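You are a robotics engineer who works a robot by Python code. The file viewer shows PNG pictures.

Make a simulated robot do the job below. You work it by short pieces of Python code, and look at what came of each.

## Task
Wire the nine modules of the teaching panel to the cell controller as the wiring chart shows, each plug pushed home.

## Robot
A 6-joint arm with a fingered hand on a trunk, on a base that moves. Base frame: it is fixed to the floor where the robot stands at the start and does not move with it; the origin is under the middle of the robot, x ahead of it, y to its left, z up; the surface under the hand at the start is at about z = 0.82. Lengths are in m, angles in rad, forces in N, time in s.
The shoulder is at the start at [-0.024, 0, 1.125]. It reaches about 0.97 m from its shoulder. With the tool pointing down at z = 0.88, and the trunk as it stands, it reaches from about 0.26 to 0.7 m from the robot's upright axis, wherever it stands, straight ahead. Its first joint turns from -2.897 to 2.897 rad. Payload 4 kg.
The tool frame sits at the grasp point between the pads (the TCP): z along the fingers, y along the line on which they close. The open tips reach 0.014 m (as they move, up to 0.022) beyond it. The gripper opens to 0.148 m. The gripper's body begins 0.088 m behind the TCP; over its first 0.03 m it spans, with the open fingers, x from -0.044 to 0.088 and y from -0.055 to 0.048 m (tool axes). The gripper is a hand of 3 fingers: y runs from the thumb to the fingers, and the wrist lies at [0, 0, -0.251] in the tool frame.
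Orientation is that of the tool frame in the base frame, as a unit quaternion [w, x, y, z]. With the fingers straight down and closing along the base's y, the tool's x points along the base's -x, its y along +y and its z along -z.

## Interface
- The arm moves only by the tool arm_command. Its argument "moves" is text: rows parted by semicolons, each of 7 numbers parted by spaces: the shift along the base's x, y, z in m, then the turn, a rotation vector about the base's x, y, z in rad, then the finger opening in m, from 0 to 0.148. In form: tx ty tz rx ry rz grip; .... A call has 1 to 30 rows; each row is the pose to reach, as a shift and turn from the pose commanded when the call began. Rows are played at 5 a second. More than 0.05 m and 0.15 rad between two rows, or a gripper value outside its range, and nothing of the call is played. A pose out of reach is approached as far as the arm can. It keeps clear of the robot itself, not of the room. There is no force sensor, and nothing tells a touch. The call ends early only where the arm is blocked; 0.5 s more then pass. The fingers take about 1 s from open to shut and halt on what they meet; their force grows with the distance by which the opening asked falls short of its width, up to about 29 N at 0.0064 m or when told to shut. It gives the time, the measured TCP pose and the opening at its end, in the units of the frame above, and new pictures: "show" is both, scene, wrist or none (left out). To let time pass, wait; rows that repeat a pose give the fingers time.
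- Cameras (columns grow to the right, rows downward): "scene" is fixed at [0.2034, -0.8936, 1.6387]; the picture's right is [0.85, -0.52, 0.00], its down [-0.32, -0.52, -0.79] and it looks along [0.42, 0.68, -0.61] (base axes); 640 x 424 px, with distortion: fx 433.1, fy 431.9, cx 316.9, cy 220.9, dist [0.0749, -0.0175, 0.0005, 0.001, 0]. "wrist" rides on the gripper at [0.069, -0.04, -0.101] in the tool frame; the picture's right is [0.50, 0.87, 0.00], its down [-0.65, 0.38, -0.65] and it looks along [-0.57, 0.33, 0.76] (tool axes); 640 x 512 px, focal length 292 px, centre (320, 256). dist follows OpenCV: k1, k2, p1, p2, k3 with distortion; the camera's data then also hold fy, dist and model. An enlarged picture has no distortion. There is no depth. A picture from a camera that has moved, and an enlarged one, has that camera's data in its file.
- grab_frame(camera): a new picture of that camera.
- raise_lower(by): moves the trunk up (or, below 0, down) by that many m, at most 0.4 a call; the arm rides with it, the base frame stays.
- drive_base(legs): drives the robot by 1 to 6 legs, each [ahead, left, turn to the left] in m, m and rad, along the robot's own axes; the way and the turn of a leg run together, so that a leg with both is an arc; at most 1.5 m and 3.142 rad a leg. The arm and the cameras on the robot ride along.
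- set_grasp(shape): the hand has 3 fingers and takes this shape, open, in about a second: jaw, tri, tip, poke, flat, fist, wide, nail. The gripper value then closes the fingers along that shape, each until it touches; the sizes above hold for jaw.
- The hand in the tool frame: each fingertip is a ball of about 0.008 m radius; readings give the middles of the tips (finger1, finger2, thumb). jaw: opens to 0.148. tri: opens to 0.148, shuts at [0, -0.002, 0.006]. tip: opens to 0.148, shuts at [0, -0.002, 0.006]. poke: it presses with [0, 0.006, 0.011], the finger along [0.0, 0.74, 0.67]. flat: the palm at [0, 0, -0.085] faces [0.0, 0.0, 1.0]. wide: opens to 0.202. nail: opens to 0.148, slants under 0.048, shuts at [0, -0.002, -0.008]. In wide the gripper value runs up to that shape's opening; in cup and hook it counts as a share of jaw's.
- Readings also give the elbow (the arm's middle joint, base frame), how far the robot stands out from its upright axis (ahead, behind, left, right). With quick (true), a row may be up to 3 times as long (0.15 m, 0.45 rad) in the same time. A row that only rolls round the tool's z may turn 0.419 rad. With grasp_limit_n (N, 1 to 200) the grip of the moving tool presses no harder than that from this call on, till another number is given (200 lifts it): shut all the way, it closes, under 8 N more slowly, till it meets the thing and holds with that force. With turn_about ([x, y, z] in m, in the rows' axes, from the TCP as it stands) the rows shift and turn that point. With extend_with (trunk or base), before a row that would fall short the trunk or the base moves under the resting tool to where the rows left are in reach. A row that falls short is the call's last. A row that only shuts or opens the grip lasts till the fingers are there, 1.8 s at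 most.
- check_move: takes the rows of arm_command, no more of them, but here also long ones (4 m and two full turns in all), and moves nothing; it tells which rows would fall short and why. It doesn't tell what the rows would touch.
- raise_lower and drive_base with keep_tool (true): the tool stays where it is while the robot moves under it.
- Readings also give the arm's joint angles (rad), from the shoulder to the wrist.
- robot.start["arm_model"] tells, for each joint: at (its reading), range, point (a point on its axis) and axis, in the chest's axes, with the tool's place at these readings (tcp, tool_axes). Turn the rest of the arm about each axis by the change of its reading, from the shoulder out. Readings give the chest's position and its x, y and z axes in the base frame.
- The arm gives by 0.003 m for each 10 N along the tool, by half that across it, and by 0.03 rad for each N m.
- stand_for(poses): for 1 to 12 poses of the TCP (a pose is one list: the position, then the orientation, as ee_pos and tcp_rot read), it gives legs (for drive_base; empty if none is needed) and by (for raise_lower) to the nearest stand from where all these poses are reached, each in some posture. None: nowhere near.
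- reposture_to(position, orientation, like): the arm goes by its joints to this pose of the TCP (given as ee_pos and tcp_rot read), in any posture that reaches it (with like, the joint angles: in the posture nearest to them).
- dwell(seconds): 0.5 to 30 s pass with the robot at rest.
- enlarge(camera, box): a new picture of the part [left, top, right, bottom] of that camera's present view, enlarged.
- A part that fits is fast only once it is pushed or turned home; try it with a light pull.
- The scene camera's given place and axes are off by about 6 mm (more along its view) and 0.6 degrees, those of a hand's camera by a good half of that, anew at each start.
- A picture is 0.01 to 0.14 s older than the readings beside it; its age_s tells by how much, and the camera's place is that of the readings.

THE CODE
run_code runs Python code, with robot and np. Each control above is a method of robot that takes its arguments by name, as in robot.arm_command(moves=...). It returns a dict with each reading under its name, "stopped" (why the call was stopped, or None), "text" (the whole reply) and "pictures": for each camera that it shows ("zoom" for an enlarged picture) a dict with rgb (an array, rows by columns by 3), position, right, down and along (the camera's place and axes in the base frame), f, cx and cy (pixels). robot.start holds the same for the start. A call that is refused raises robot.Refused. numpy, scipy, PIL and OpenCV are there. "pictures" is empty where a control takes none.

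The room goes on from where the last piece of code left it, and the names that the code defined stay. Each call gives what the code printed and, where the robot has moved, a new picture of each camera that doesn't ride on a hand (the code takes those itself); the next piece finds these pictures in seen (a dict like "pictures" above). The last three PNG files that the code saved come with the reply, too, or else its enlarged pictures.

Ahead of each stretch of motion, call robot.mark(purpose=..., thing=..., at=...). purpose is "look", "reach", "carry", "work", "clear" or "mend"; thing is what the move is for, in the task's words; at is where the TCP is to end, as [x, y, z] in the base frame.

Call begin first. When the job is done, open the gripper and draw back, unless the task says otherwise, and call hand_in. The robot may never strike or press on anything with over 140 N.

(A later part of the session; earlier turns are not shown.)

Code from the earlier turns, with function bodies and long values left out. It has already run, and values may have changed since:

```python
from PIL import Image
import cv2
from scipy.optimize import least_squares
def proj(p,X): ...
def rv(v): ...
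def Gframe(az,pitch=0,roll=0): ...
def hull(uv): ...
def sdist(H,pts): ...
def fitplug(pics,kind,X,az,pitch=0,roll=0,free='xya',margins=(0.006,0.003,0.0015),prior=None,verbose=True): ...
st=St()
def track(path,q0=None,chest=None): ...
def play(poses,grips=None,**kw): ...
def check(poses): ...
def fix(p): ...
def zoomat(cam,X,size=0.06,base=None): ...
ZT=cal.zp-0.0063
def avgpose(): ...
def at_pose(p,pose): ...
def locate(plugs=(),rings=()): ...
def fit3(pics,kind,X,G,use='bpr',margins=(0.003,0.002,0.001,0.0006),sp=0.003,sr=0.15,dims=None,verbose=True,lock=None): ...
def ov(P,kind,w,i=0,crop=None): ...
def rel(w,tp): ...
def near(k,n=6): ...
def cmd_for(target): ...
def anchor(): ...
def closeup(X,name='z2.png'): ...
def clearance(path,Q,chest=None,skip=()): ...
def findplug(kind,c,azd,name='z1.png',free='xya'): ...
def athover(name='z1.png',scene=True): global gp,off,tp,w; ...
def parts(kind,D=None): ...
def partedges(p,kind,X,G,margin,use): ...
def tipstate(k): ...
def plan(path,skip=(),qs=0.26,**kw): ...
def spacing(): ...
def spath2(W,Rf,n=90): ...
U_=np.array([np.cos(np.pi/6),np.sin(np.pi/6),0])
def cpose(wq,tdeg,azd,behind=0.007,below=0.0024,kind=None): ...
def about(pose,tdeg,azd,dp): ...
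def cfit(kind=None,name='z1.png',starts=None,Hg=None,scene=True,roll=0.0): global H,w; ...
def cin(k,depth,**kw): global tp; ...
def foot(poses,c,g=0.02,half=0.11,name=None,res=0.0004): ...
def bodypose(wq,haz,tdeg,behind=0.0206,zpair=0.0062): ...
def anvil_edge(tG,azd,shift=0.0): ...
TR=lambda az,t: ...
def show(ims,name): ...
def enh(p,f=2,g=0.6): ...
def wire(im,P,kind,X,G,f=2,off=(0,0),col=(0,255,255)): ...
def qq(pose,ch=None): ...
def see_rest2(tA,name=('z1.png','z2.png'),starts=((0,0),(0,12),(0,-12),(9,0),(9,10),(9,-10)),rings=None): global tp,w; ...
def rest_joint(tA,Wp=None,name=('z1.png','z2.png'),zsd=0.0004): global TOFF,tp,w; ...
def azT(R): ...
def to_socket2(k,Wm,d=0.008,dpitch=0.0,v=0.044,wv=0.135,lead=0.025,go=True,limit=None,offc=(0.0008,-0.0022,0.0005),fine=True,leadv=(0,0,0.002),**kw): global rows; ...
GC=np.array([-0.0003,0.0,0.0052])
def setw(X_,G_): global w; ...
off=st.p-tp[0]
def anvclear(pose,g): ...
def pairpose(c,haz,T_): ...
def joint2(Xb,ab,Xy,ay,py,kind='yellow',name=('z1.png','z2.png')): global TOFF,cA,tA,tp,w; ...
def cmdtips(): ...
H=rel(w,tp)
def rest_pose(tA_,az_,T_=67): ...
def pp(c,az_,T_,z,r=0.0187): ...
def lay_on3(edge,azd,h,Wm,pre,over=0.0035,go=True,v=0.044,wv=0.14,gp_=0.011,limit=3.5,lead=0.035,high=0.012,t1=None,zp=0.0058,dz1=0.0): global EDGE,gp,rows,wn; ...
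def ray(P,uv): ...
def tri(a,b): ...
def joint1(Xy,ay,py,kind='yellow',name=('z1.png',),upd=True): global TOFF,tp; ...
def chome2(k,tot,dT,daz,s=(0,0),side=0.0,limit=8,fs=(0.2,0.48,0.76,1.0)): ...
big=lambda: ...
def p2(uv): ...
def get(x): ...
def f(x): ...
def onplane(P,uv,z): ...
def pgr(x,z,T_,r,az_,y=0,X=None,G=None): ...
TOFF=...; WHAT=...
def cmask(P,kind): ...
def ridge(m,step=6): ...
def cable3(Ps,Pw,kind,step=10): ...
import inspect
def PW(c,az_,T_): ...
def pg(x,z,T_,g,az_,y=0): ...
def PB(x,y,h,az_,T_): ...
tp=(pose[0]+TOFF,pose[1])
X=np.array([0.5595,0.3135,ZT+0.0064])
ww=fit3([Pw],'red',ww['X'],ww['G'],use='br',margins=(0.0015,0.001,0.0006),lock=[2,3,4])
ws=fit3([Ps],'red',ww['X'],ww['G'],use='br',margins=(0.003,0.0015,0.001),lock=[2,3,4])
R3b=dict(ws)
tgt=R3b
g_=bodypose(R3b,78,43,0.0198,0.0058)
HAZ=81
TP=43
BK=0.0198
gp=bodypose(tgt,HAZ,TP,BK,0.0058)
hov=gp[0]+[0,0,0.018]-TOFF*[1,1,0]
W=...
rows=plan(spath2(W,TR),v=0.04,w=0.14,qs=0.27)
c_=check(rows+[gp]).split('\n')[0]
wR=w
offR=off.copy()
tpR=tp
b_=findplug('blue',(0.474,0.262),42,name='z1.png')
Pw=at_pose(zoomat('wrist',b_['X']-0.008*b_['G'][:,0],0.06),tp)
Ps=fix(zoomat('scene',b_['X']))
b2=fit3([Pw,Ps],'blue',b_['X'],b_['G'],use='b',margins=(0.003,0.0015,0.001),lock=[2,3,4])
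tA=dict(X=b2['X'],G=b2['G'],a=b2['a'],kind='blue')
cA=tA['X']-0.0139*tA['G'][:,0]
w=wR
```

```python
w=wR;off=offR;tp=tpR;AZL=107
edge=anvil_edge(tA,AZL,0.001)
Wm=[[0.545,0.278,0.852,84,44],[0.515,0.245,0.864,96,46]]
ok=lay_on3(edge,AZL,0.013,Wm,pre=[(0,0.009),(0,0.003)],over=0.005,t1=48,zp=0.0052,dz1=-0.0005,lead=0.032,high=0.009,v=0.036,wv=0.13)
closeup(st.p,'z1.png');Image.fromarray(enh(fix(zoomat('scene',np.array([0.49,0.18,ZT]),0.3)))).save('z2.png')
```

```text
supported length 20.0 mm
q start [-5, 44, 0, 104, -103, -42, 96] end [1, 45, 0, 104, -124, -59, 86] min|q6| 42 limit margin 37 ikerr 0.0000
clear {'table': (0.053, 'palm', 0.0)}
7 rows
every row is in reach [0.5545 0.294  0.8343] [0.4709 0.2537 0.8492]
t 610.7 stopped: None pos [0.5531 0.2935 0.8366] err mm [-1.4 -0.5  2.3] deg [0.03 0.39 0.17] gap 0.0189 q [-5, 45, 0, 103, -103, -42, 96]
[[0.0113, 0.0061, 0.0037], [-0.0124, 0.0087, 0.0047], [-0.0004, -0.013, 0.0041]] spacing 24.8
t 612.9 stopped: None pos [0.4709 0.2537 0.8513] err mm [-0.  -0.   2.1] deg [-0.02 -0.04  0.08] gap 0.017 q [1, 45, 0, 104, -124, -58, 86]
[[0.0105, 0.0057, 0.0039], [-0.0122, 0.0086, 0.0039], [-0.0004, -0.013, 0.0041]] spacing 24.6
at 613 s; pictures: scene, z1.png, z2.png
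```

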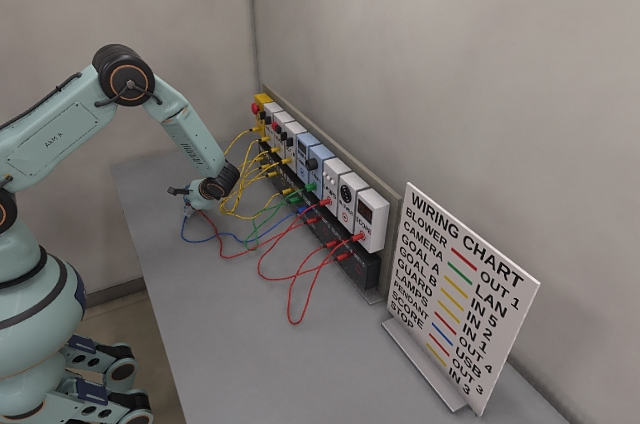

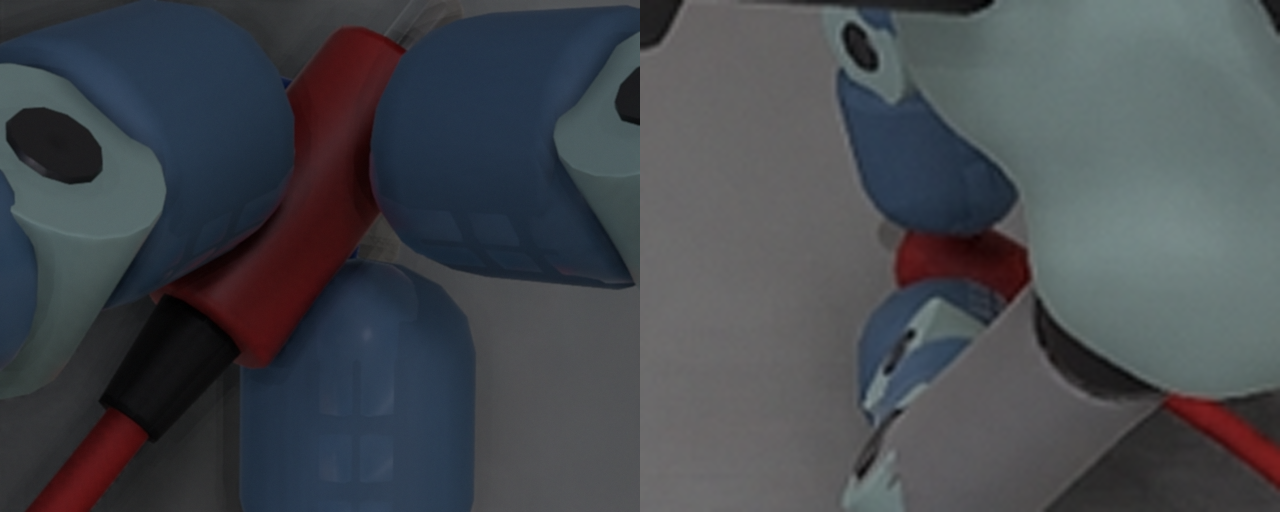

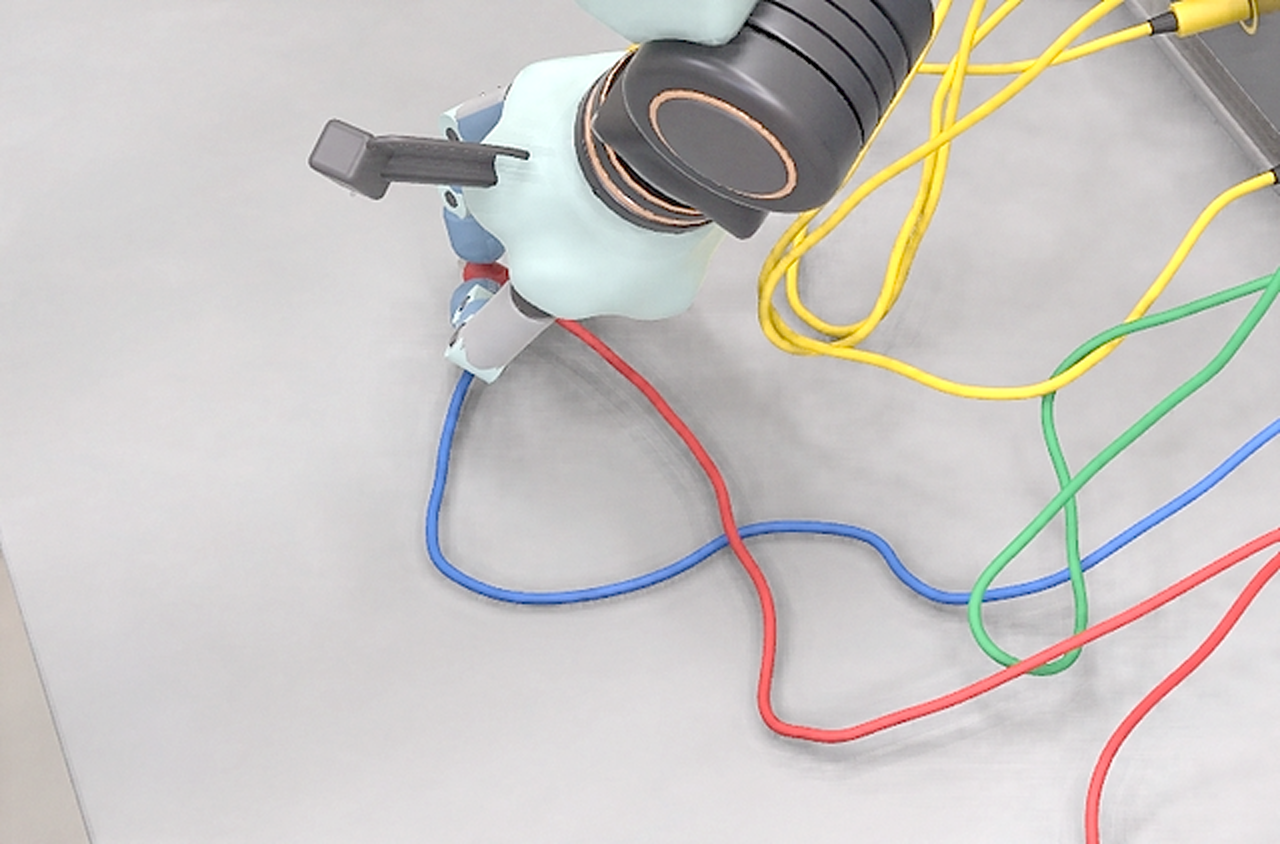

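```python
see_rest2(tA,starts=((0,0),(6,0),(0,6),(0,-6)))
```

```text
scores [102, 102, 102, 101] front [0.467  0.2732 0.839 ] az 110.6 pitch 1.5 true-cmd [ 1.2 -0.2  1.7]
tips rel plug mm [[-8.9, 1.7, 18.4], [-22.3, -11.4, 5.2], [-21.1, 13.2, 4.7]]
front/shoulder rel anvil centre [array([ 8.6, 10.8, 11.7]), array([ -5.8, -13.2,  10.9])]
at 613 s; pictures: z1.png, z2.png
```

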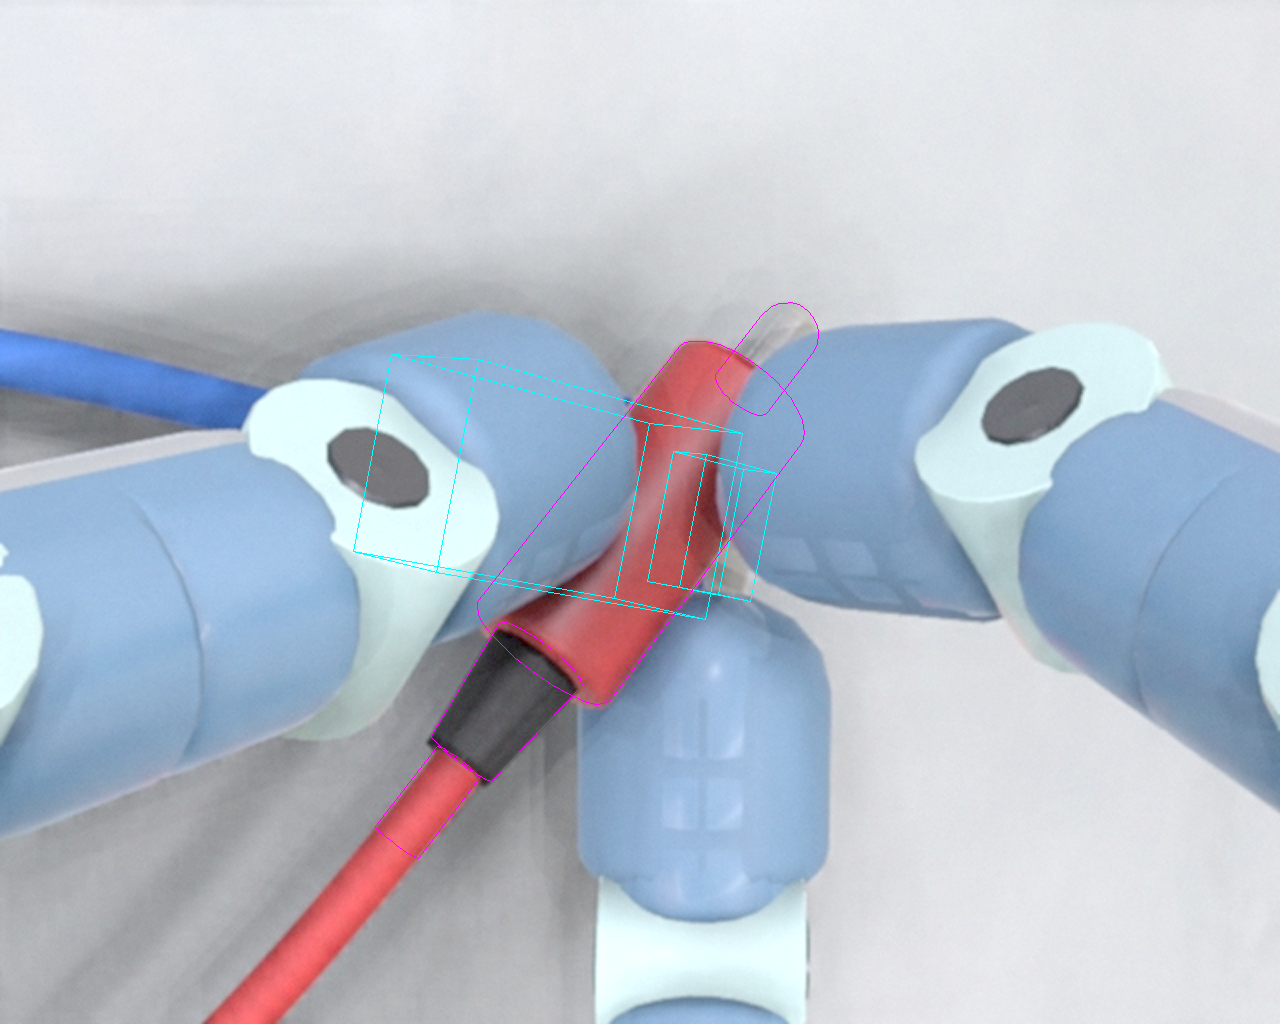

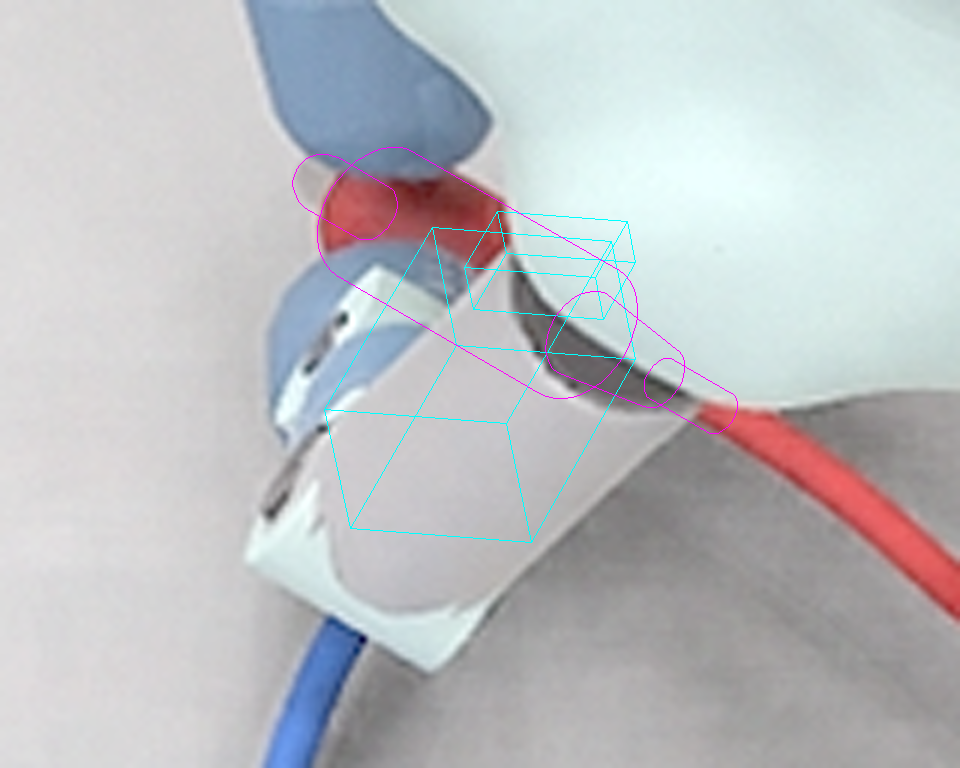

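```python
rest_joint(tA)
```

```text
front [0.4667 0.2706 0.8408] az 110.8 pitch 1.9 true-cmd [ 1.2 -2.5  3.1] TOFF [ 1.2 -2.8  2. ] [[43, 20, 46, 0], [7, 6, 6, 0]]
tips rel plug mm [[-8.6, 1.4, 18.0], [-22.1, -11.6, 4.9], [-20.8, 13.0, 4.4]]
front/shoulder rel anvil centre [array([ 6.4,  9.4, 13.5]), array([ -7.9, -14.6,  12.5])]
at 613 s; pictures: z1.png, z2.png
```

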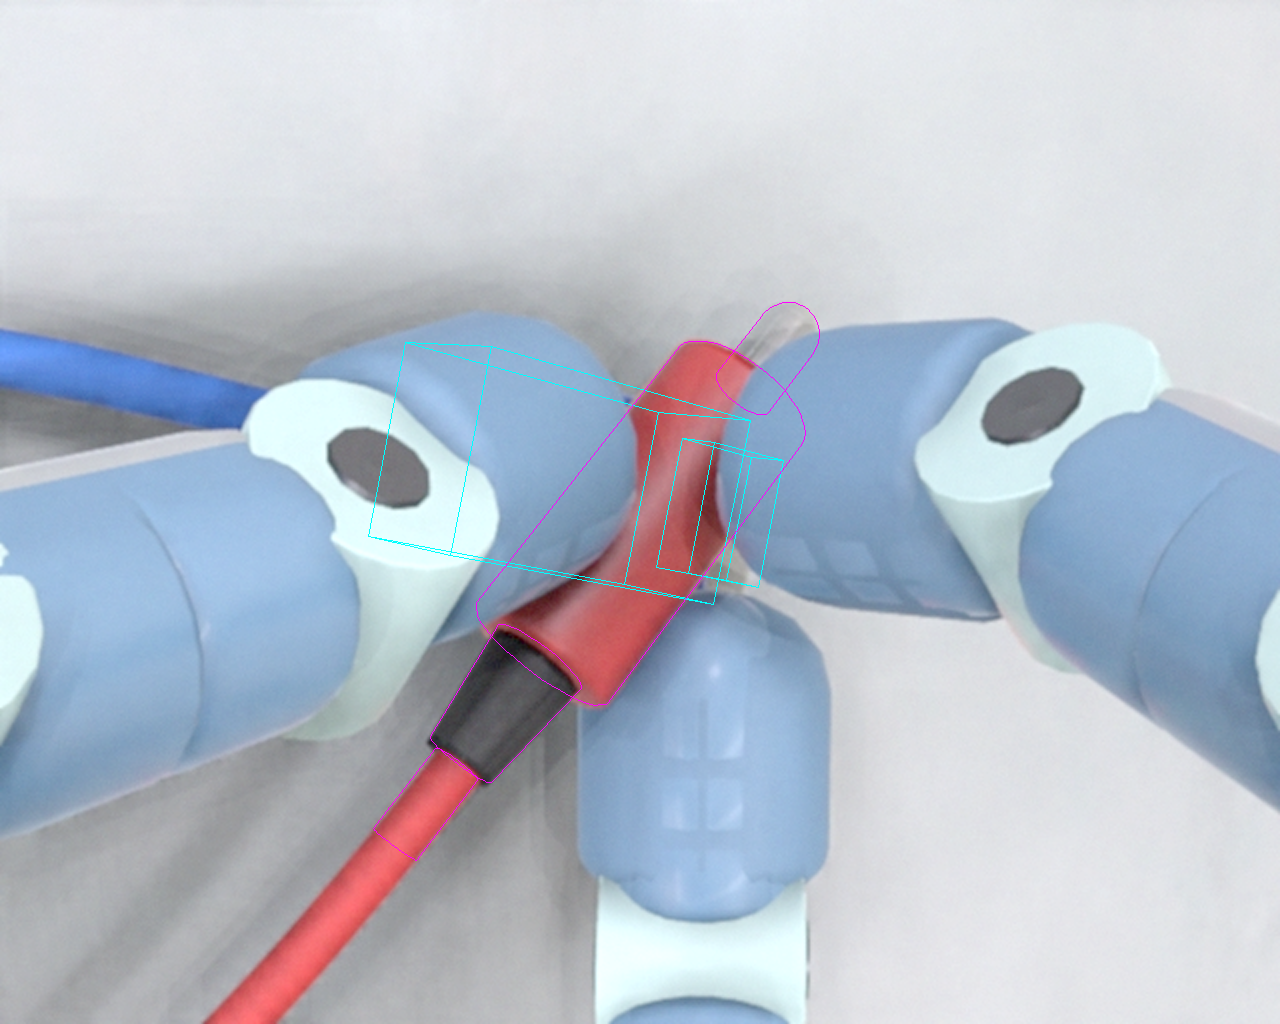

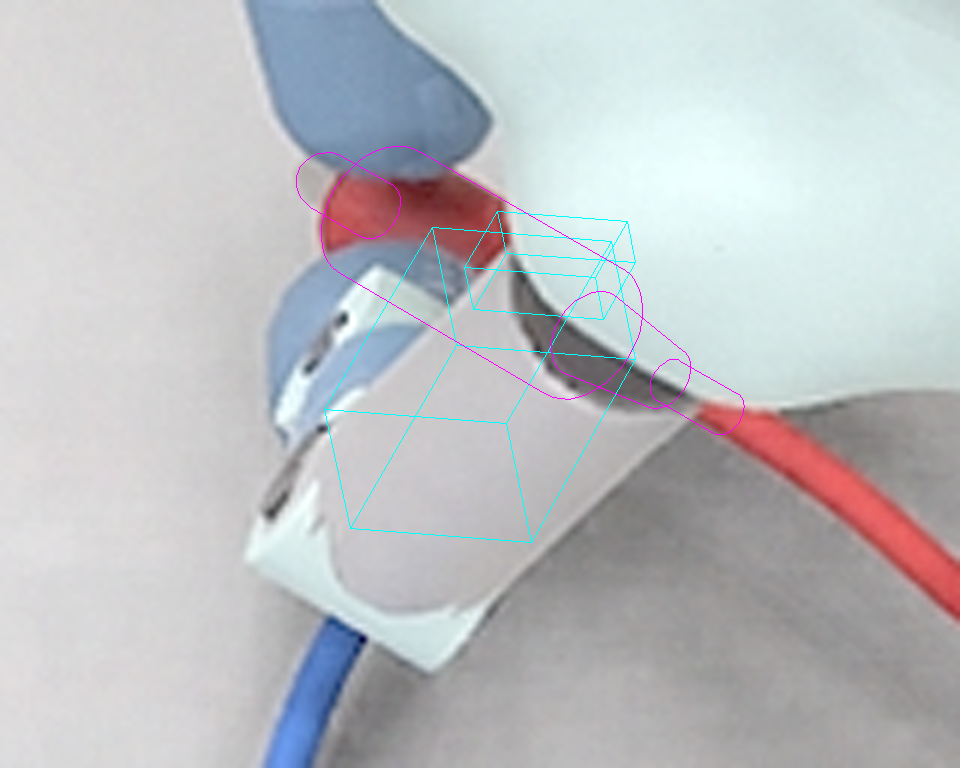

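```python
anchor();az=109.0
mid=w['X']-0.014*w['G'][:,0];G1=Gframe(np.radians(az));Xf=mid+0.014*G1[:,0];Xf[2]=ZT+0.0194;wn=dict(X=Xf,G=G1,a=np.radians(az))
a_=(st.p.copy(),st.R.copy());et=cpose(wn,67,az,below=0.0038,behind=0.0075);e_=cmd_for(et)
rows=[a_,a_,pgr(-29,22.5,54,18,az),pgr(-36,19,60,17,az),pgr(-37.5,14.6,66,15,az),e_,e_,e_];gs=[.011,.022,.022,.021,.0165,.004,.004,.004]
d_=tp[0]-st.p
print([anvclear((r_[0]+d_,r_[1]),g_).tolist() for r_,g_ in zip(rows,gs)][2:6],qq(e_))
Q,E=track([r_ for r_ in rows]);clearance(rows,Q);c_=check(rows).split('\n')[0];print(c_)
```

```text
[[23.5, 9.3, 3.8], [20.8, 13.4, 5.2], [15.4, 13.0, 4.3], [10.9, 8.8, 1.5]] [([7, 58, 92, 59, 78, -100], 36), ([7, 58, 92, -121, -78, 80], 36)]
clear {'table': (0.015, 'palm', 0.71)}
every row is in reach
at 613 s; pictures: scene
```

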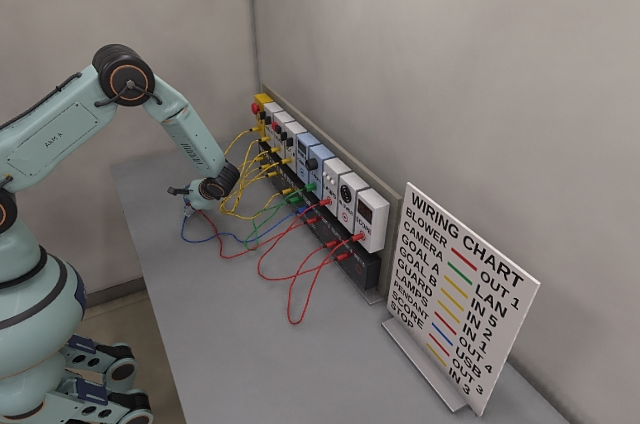

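```python
robot.mark(purpose='reach',thing=WHAT+': take it by its relief, in line with the hand',at=[float(x) for x in e_[0]])
play(rows,gs,grasp_limit_n=5);print(st.r['fingertips'],'spacing %.1f'%spacing());closeup(Xf-0.025*G1[:,0],'z1.png')
```

```text
t 615.6 stopped: None pos [0.4785 0.2369 0.8426] err mm [ 0.2 -0.4  1.2] deg [-0.27 -0.02  0.29] gap 0.0078 q [7, 58, 0, 92, -122, -78, 80]
[[0.011, 0.0058, 0.0058], [-0.0095, 0.0065, 0.0055], [0.0002, -0.0108, 0.0063]] spacing 19.8
at 616 s; pictures: scene, z1.png
```

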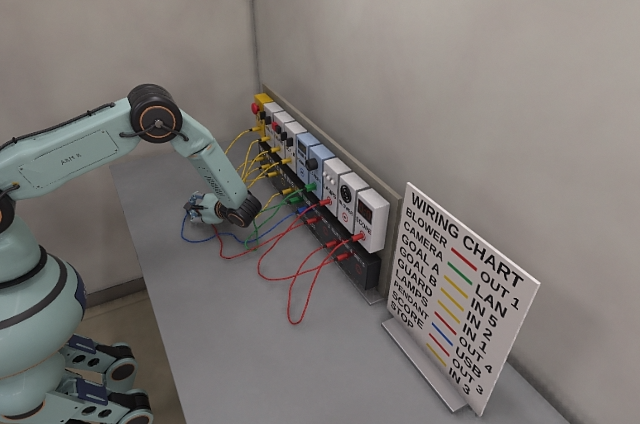

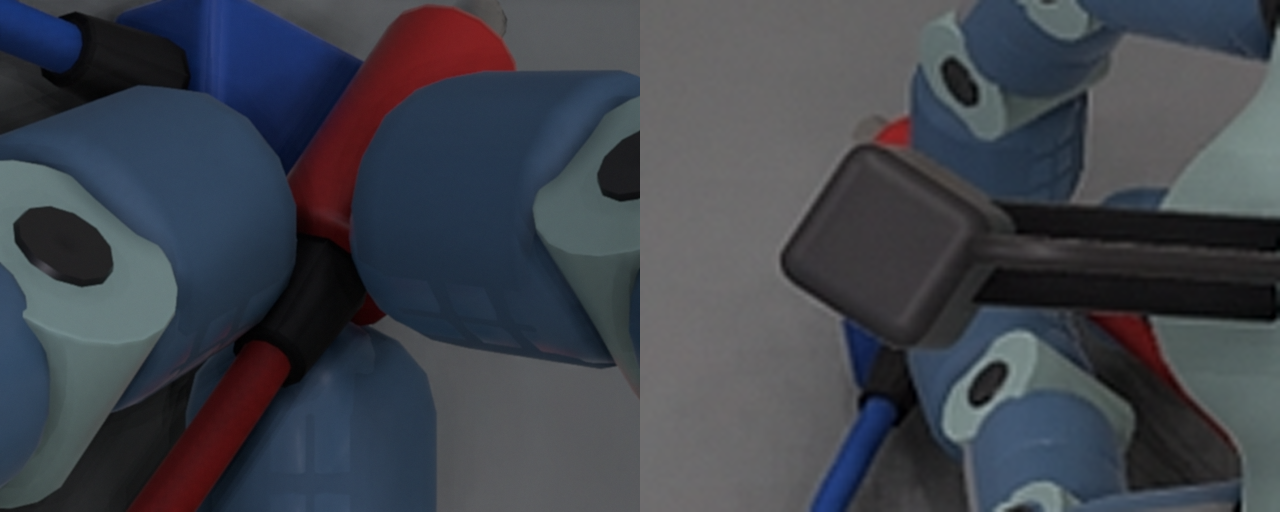

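```python
pose=avgpose();tp=(pose[0]+TOFF,pose[1])
Pw=at_pose(zoomat('wrist',Xf-0.018*G1[:,0],0.06),tp)
f_=fit3([Pw],'red',Xf,G1,use='br',margins=(0.004,0.003,0.002,0.001,0.0006),sp=0.002,sr=0.15)
w=f_;print('tips rel plug mm',[np.round(w['G'].T@(tp[0]+tp[1]@np.array(t_)-w['X'])*1000,1).tolist() for t_ in st.r['fingertips']])
a_=wire(enh(Pw),Pw,'blue',tA['X'],tA['G'])
for q_ in parts('red'): cv2.polylines(a_,[(hull(proj(Pw,w['X']+q_@w['G'].T))*2).astype(np.int32)],True,(255,0,255),1)
Image.fromarray(a_).save('z1.png')
# fingertip readings of earlier grips, for comparison
prev=None
for r,p_,R_ in st.log[-90:]:
    ft=np.array(r['fingertips']);sp_=np.linalg.norm(ft[1]-ft[2])*1000
    if sp_<21.5: print('t %.0f'%r['time'],'T %.0f'%azT(R_)[1],np.round(p_,3),np.round(np.linalg.norm(ft[:,:2],axis=1)*1000,1),np.round(ft[:,2]*1000,1),'%.1f'%sp_)
```

```text
red front [0.4706 0.2713 0.8417] az 104.0 pitch 1.7 roll 0.1 res 0.02 [[66, 0, 1, 0]] sd mm [1.78 0.86 0.98] deg [0.  3.3 2. ] {}
tips rel plug mm [[-27.1, 1.4, 12.4], [-33.7, -10.1, -3.2], [-34.9, 9.7, -3.7]]
t 424 T 65 [0.623 0.132 0.844] [11.3 11.9 11.4] [5.9 5.2 5.3] 19.9
t 426 T 79 [0.64  0.119 0.888] [ 8.4  9.4 11.4] [4.3 4.4 5.3] 18.6
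t 428 T 85 [0.684 0.108 0.898] [ 8.4 11.  11.4] [4.3 5.3 5.3] 19.7
t 429 T 85 [0.696 0.107 0.897] [ 8.4 11.1 11.4] [4.3 5.3 5.3] 19.1
t 430 T 85 [0.712 0.105 0.898] [ 6.8  9.8 10. ] [4.2 4.6 5. ] 17.1
t 431 T 85 [0.702 0.105 0.898] [ 6.8 10.2 10. ] [4.2 5.  5. ] 17.8
t 447 T 68 [0.436 0.02  0.843] [12.4 11.1 10.1] [4.3 6.4 5.8] 18.2
t 449 T 78 [0.45  0.026 0.887] [ 8.5  9.7 10.1] [4.  5.4 5.8] 17.6
t 452 T 82 [0.695 0.273 0.897] [ 8.1  9.7 10.1] [5.3 5.4 5.8] 17.6
t 453 T 82 [0.698 0.272 0.895] [10.3 10.2 10.1] [5.  7.1 5.8] 17.9
t 454 T 82 [0.698 0.27  0.895] [10.3 10.2 10.1] [5.  7.1 5.8] 17.9
t 455 T 82 [0.702 0.27  0.893] [10.3 10.2 10.1] [5.  7.1 5.8] 17.9
t 456 T 82 [0.708 0.273 0.898] [10.3 10.2 10.5] [5.  7.1 6. ] 18.5
t 457 T 82 [0.723 0.27  0.897] [ 8.2  9.9 10.5] [4.6 5.7 6. ] 18.6
t 458 T 82 [0.714 0.272 0.897] [ 8.4  9.4 10.5] [5.3 6.1 6. ] 18.2
t 472 T 68 [ 0.42  -0.025  0.846] [10.2 10.4 11.1] [5.6 5.4 4.9] 18.8
t 473 T 78 [ 0.444 -0.031  0.9  ] [ 8.3  9.9 11.1] [4.4 4.9 4.9] 18.1
t 476 T 77 [ 0.672 -0.055  1.008] [ 9.   9.9 10.2] [4.  5.1 5.9] 17.6
t 476 T 79 [ 0.677 -0.055  1.006] [ 9.   9.9 10.2] [4.  5.1 5.9] 17.6
t 478 T 79 [ 0.683 -0.054  1.008] [ 9.   9.9 10.2] [4.  5.1 5.9] 17.6
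t 478 T 79 [ 0.7   -0.054  1.008] [ 8.   9.9 10.2] [3.9 5.1 5.9] 17.6
t 479 T 79 [ 0.689 -0.055  1.008] [ 8.6  9.9 10.2] [5.1 5.1 5.9] 17.6
t 510 T 68 [ 0.456 -0.037  0.842] [11.6 10.2 12.4] [6.4 4.7 5.3] 19.9
t 512 T 77 [ 0.458 -0.03   0.896] [ 9.5  9.4 12.4] [4.9 4.8 5.3] 18.8
t 516 T 89 [0.693 0.255 1.006] [ 9.2  9.4 11.2] [5.4 4.5 4.4] 17.4
t 517 T 87 [0.697 0.252 1.005] [ 9.2  9.4 11.2] [5.4 4.5 4.4] 17.4
t 518 T 87 [0.707 0.252 1.005] [ 9.2  9.4 11.2] [5.4 4.5 4.4] 17.4
t 519 T 87 [0.722 0.25  1.006] [ 7.7  7.2 11.2] [4.6 5.4 4.4] 16.4
t 521 T 87 [0.713 0.253 1.006] [ 8.3  9.1 11.2] [5.6 4.8 4.4] 17.5
t 546 T 55 [0.422 0.198 0.836] [10.2  9.3 12.3] [4.3 3.6 4.5] 19.0
t 548 T 75 [0.433 0.196 0.896] [ 9.9  9.3 13.4] [2.7 3.6 4.4] 20.1
t 552 T 77 [0.68  0.095 1.002] [ 6.6  9.2 11.1] [4.1 4.4 4.5] 17.8
t 553 T 74 [0.682 0.098 1.007] [ 8.1  9.2 11.1] [3.  4.4 4.5] 17.8
t 554 T 74 [0.692 0.098 1.008] [ 6.3  9.2 11.1] [4.1 4.4 4.5] 17.8
t 556 T 83 [0.71  0.096 1.008] [ 5.7  9.3 10. ] [2.7 4.4 4.7] 17.2
t 556 T 83 [0.699 0.097 1.008] [ 7.7  9.2 11. ] [3.6 4.8 5.4] 17.8
t 576 T 67 [0.456 0.191 0.842] [11.4 10.  11. ] [4.6 4.1 4.4] 18.3
t 577 T 78 [0.466 0.169 0.891] [11.4 10.1 11. ] [4.6 4.6 4.4] 18.1
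t 580 T 70 [ 0.675 -0.064  0.897] [10.4 10.4 11. ] [5.1 4.4 4.4] 18.8
t 581 T 71 [ 0.682 -0.063  0.898] [10.4 10.4 11. ] [5.1 4.4 4.4] 18.8
t 583 T 82 [ 0.679 -0.063  0.897] [10.4 10.4 11. ] [5.1 4.4 4.4] 18.8
t 583 T 77 [ 0.682 -0.064  0.896] [10.4 10.4 11. ] [5.1 4.4 4.4] 18.8
t 585 T 77 [ 0.69  -0.065  0.896] [10.4 10.4 11. ] [5.1 4.4 4.4] 18.8
t 586 T 77 [ 0.703 -0.066  0.898] [10.4 10.6 11. ] [5.1 4.  4.4] 18.3
t 586 T 77 [ 0.693 -0.065  0.898] [ 8.3 10.  11. ] [3.6 5.2 4.4] 18.1
t 594 T 45 [0.494 0.049 0.845] [5.5 9.5 7.2] [6.8 8.4 8.1] 15.2
t 596 T 40 [0.566 0.064 0.871] [5.5 8.9 7.2] [6.8 7.7 8.1] 14.5
t 616 T 67 [0.478 0.237 0.841] [12.4 11.5 10.8] [5.8 5.5 6.3] 19.8
at 616 s; pictures: z1.png
```

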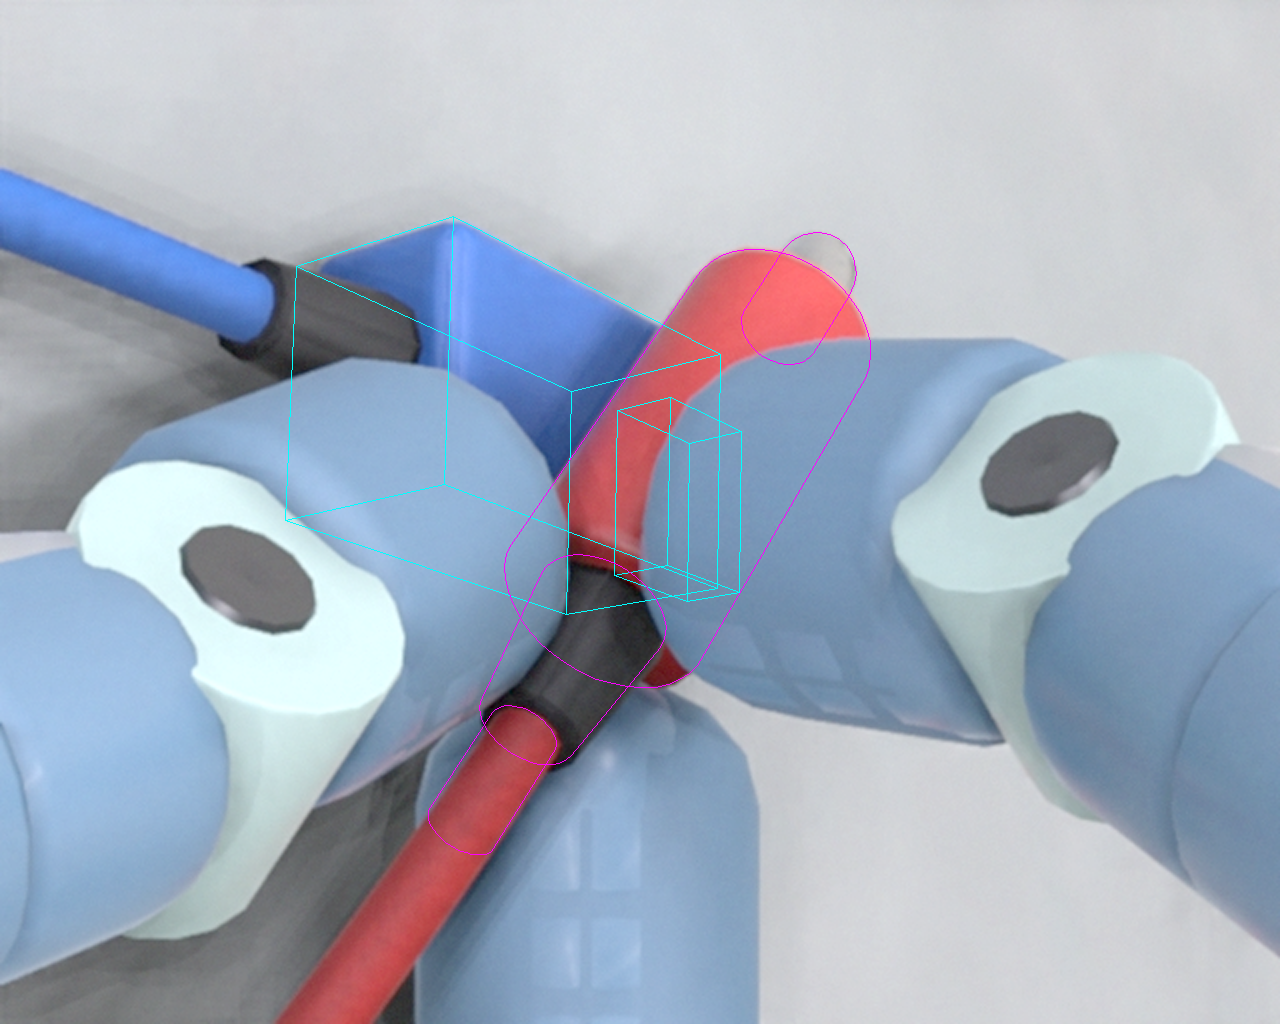

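```python
e_=(st.p.copy(),st.R.copy());d=G1[:,0]
rows=[about(e_,67.5,109,[0,0,0.006]),about(e_,70,108,[0.0,-0.002,0.022]),about(e_,74,104,[0.0,-0.010,0.046]),about(e_,77,99,[0.0,-0.026,0.068]),about(e_,78,95,[0.001,-0.04,0.08])]
Q,E=track(rows);clearance(rows,Q);c_=check(rows).split('\n')[0];print(c_)
if 'every row' in c_:
    robot.mark(purpose='carry',thing=WHAT,at=[0.676,-0.215,1.006])
    play(rows,[0.004]*5);print(st.r['fingertips'],'spacing %.1f'%spacing())
    closeup(st.p+st.R@[0,0,0.02],'z2.png');Image.fromarray(enh(fix(zoomat('scene',np.array([0.52,0.05,ZT+0.05]),0.45)))).save('z3.png')
```

```text
clear {'table': (0.02, 'palm', 0.0)}
every row is in reach
t 617.1 stopped: None pos [0.4785 0.1982 0.9235] err mm [0.3 1.4 3.1] deg [0.11 0.02 0.1 ] gap 0.0063 q [15, 51, 0, 104, -112, -86, 76]
[[0.0081, 0.0054, 0.005], [-0.0087, 0.0064, 0.0055], [-0.0004, -0.0092, 0.0058]] spacing 17.7
at 617 s; pictures: scene, z2.png, z3.png
```

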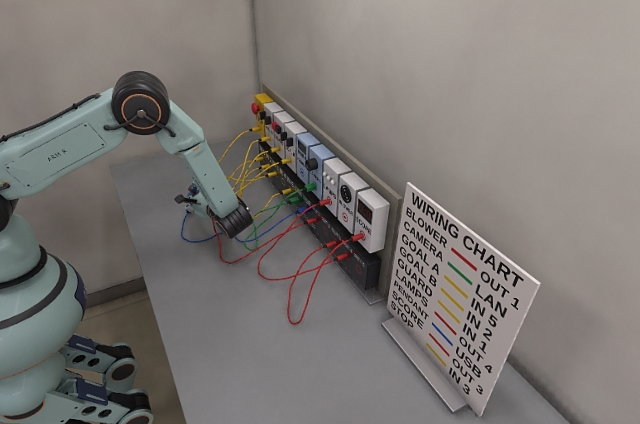

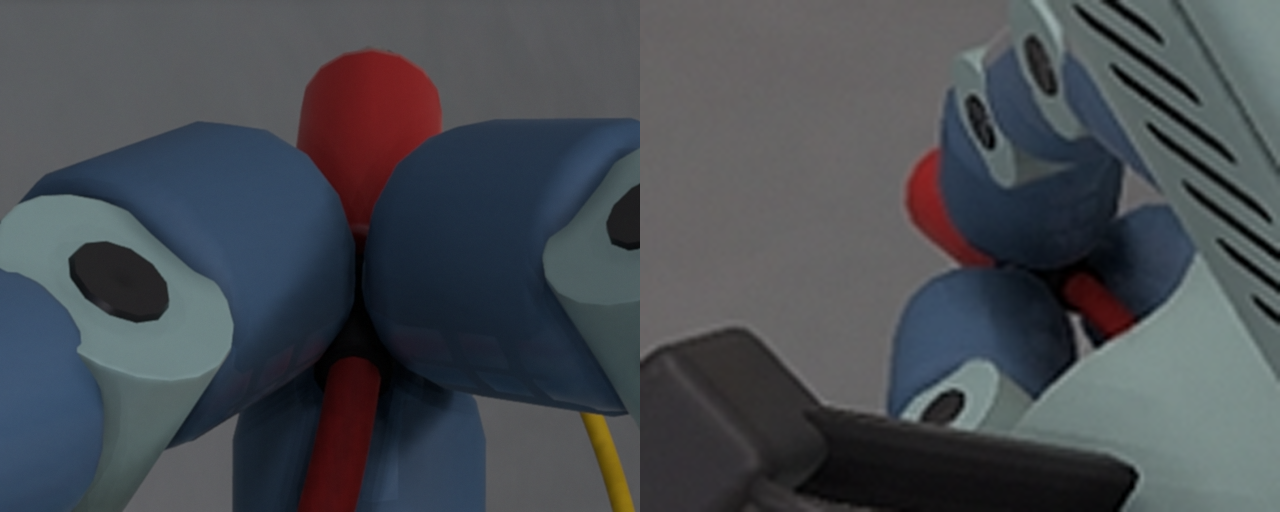

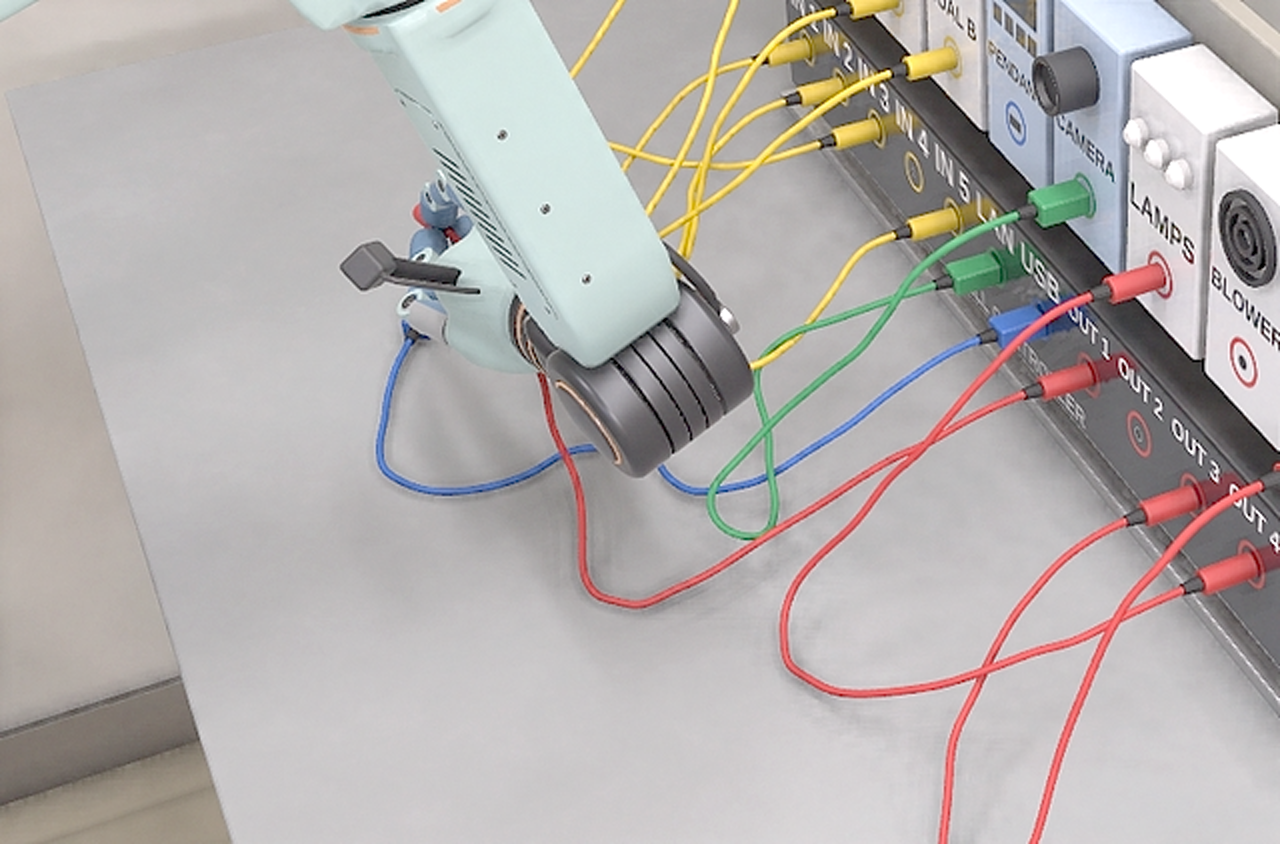

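```python
TOFF=np.array([0.0012,-0.0015,0.001]);pose=avgpose();tp=(pose[0]+TOFF,pose[1]);s_=cfit('red','z1.png')
Wm=[[0.482,0.12,0.965,82,78],[0.495,0.0,1.0,56,79],[0.53,-0.12,1.015,24,80],[0.59,-0.195,1.012,3,80]]
to_socket2('BLOWER',Wm,d=0.0095,offc=(0.0012,-0.0002,0.0008),go=False)
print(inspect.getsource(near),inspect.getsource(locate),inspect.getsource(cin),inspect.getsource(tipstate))
```

```text
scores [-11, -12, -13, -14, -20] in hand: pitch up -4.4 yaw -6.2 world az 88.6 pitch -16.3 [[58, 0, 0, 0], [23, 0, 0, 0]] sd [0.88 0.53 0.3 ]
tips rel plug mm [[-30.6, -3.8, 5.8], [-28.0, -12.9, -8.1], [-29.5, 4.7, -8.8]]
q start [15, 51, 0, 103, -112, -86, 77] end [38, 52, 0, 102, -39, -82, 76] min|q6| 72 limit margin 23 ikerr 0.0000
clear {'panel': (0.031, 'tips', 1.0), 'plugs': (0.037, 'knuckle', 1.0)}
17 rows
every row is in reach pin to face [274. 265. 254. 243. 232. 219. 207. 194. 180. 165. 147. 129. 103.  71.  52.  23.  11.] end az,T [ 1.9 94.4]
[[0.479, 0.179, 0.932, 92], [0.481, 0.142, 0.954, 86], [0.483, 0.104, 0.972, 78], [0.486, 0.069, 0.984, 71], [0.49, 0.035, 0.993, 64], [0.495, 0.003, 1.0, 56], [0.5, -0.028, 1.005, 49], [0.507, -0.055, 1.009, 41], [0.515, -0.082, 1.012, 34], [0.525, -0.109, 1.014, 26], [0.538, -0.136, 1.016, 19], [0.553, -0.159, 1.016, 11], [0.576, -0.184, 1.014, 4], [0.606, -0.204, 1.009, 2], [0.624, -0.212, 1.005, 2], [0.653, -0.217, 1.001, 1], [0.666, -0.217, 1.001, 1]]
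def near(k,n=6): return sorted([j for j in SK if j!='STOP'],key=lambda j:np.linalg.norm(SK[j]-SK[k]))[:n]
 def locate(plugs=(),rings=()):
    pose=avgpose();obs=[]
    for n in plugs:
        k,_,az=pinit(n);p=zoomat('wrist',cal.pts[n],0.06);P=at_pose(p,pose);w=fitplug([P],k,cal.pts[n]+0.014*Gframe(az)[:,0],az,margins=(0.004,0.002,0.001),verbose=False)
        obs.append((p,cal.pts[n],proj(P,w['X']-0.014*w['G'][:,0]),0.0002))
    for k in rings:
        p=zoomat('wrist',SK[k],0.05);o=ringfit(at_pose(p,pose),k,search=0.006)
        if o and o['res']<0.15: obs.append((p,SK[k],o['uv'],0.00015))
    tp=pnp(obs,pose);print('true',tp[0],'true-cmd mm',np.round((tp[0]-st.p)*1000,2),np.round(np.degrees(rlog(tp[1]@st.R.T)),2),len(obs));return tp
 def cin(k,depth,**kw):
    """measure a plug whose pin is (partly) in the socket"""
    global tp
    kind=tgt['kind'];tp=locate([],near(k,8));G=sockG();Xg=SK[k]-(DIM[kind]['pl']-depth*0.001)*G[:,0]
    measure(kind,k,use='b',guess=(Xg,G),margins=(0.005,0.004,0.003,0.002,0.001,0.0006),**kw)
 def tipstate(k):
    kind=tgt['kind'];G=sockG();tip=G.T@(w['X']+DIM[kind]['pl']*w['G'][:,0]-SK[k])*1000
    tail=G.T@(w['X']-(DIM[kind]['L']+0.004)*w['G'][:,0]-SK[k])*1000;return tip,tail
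at 617 s; pictures: scene, z1.png
```

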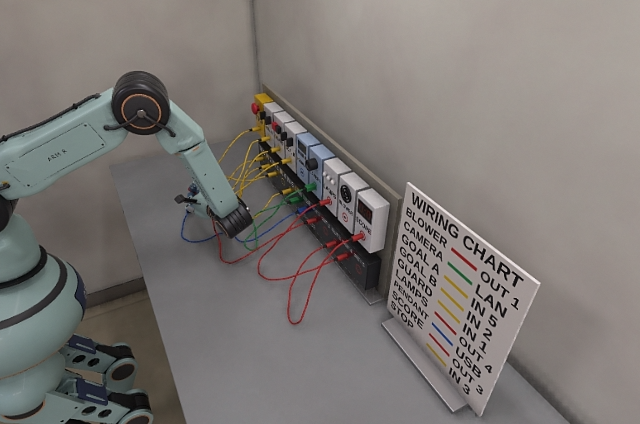

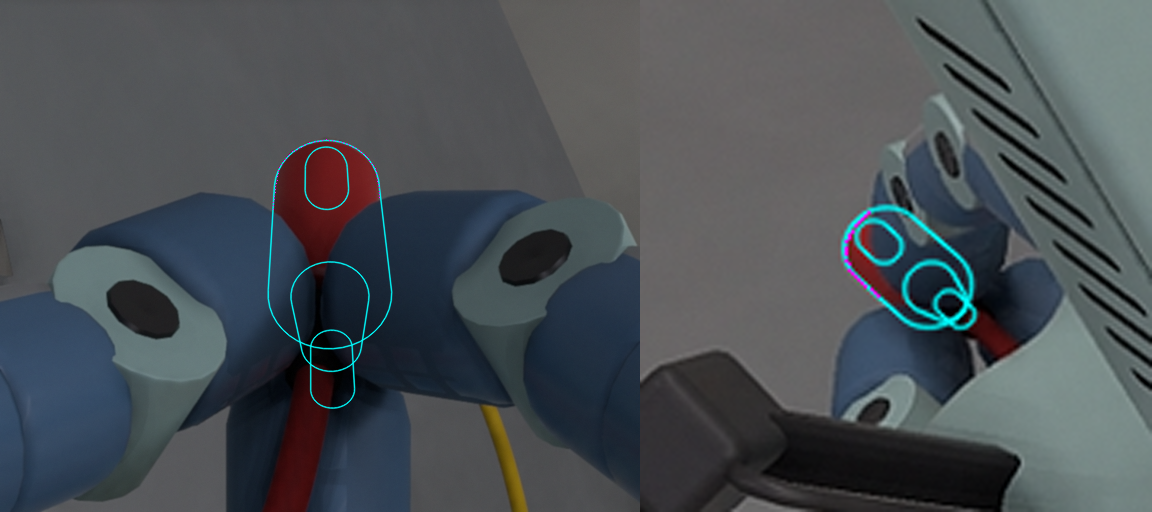

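```python
print(GC)
def hfit(name='z1.png',ax=0.0355,use='bp'):
    global w,H
    kind=tgt['kind'];c=tp[0]+tp[1]@GC;G0=np.stack([tp[1][:,2],np.cross(tp[1]@U_,tp[1][:,2]),tp[1]@U_],1)
    Pw=at_pose(zoomat('wrist',c+0.012*G0[:,0],0.06),tp);B=parts(kind);x=np.zeros(5)
    def get(x):
        G_=G0@rv([0,x[3],x[4]]);return c+G_@(np.array([ax,0,0])+x[:3]),G_
    for mg in(0.004,0.003,0.002,0.001,0.0006):
        X_,G_=get(x);E=partedges(Pw,kind,X_,G_,mg,use if mg<0.0025 else 'b')
        def f(x):
            X_,G_=get(x);sc=Pw['f']/((X_-Pw['position'])@Pw['along'])
            return np.concatenate([sdist(hull(proj(Pw,X_+q_@G_.T)),ee)/sc*1000 for q_,ee in zip(B,E) if len(ee)]+[x[:3]/[0.0008,0.0005,0.0005]*0.3])
        x=least_squares(f,x,loss='soft_l1',f_scale=0.3,x_scale=np.r_[[0.001]*3,0.04,0.04]).x
    setw(*get(x));H=rel(w,tp);print('shift mm',np.round(x[:3]*1000,1),'pitch up %.1f yaw %.1f'%(-np.degrees(x[3]),np.degrees(x[4])),[len(e) for e in E])
    a_=enh(Pw)
    for q_ in B: cv2.polylines(a_,[(hull(proj(Pw,w['X']+q_@w['G'].T))*2).astype(np.int32)],True,(0,255,255),1)
    Image.fromarray(a_).save(name)
hfit()
to_socket2('BLOWER',Wm,d=0.0095,offc=(0.0012,-0.0002,0.0008),go=False)
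```

```text
[-0.0003  0.      0.0052]
shift mm [-0.3 -0.1  0. ] pitch up 1.1 yaw -3.3 [48, 0, 0, 0]
q start [15, 51, 0, 103, -112, -86, 77] end [37, 47, 0, 107, -37, -75, 76] min|q6| 72 limit margin 24 ikerr 0.0000
clear {'panel': (0.036, 'tips', 1.0), 'plugs': (0.044, 'knuckle', 1.0)}
16 rows
every row is in reach pin to face [273. 263. 252. 240. 227. 214. 201. 188. 173. 157. 138. 117.  86.  55.  24.  11.] end az,T [-0.9 88.9]
[[0.479, 0.179, 0.932, 92], [0.481, 0.142, 0.954, 85], [0.483, 0.103, 0.972, 78], [0.486, 0.067, 0.985, 71], [0.49, 0.033, 0.993, 63], [0.495, -0.0, 1.0, 55], [0.501, -0.03, 1.005, 48], [0.508, -0.058, 1.009, 40], [0.516, -0.085, 1.013, 33], [0.527, -0.113, 1.015, 25], [0.541, -0.141, 1.015, 18], [0.559, -0.167, 1.015, 10], [0.588, -0.193, 1.012, 3], [0.616, -0.207, 1.009, 0], [0.647, -0.213, 1.006, 0], [0.66, -0.213, 1.005, 0]]
at 617 s; pictures: scene, z1.png
```

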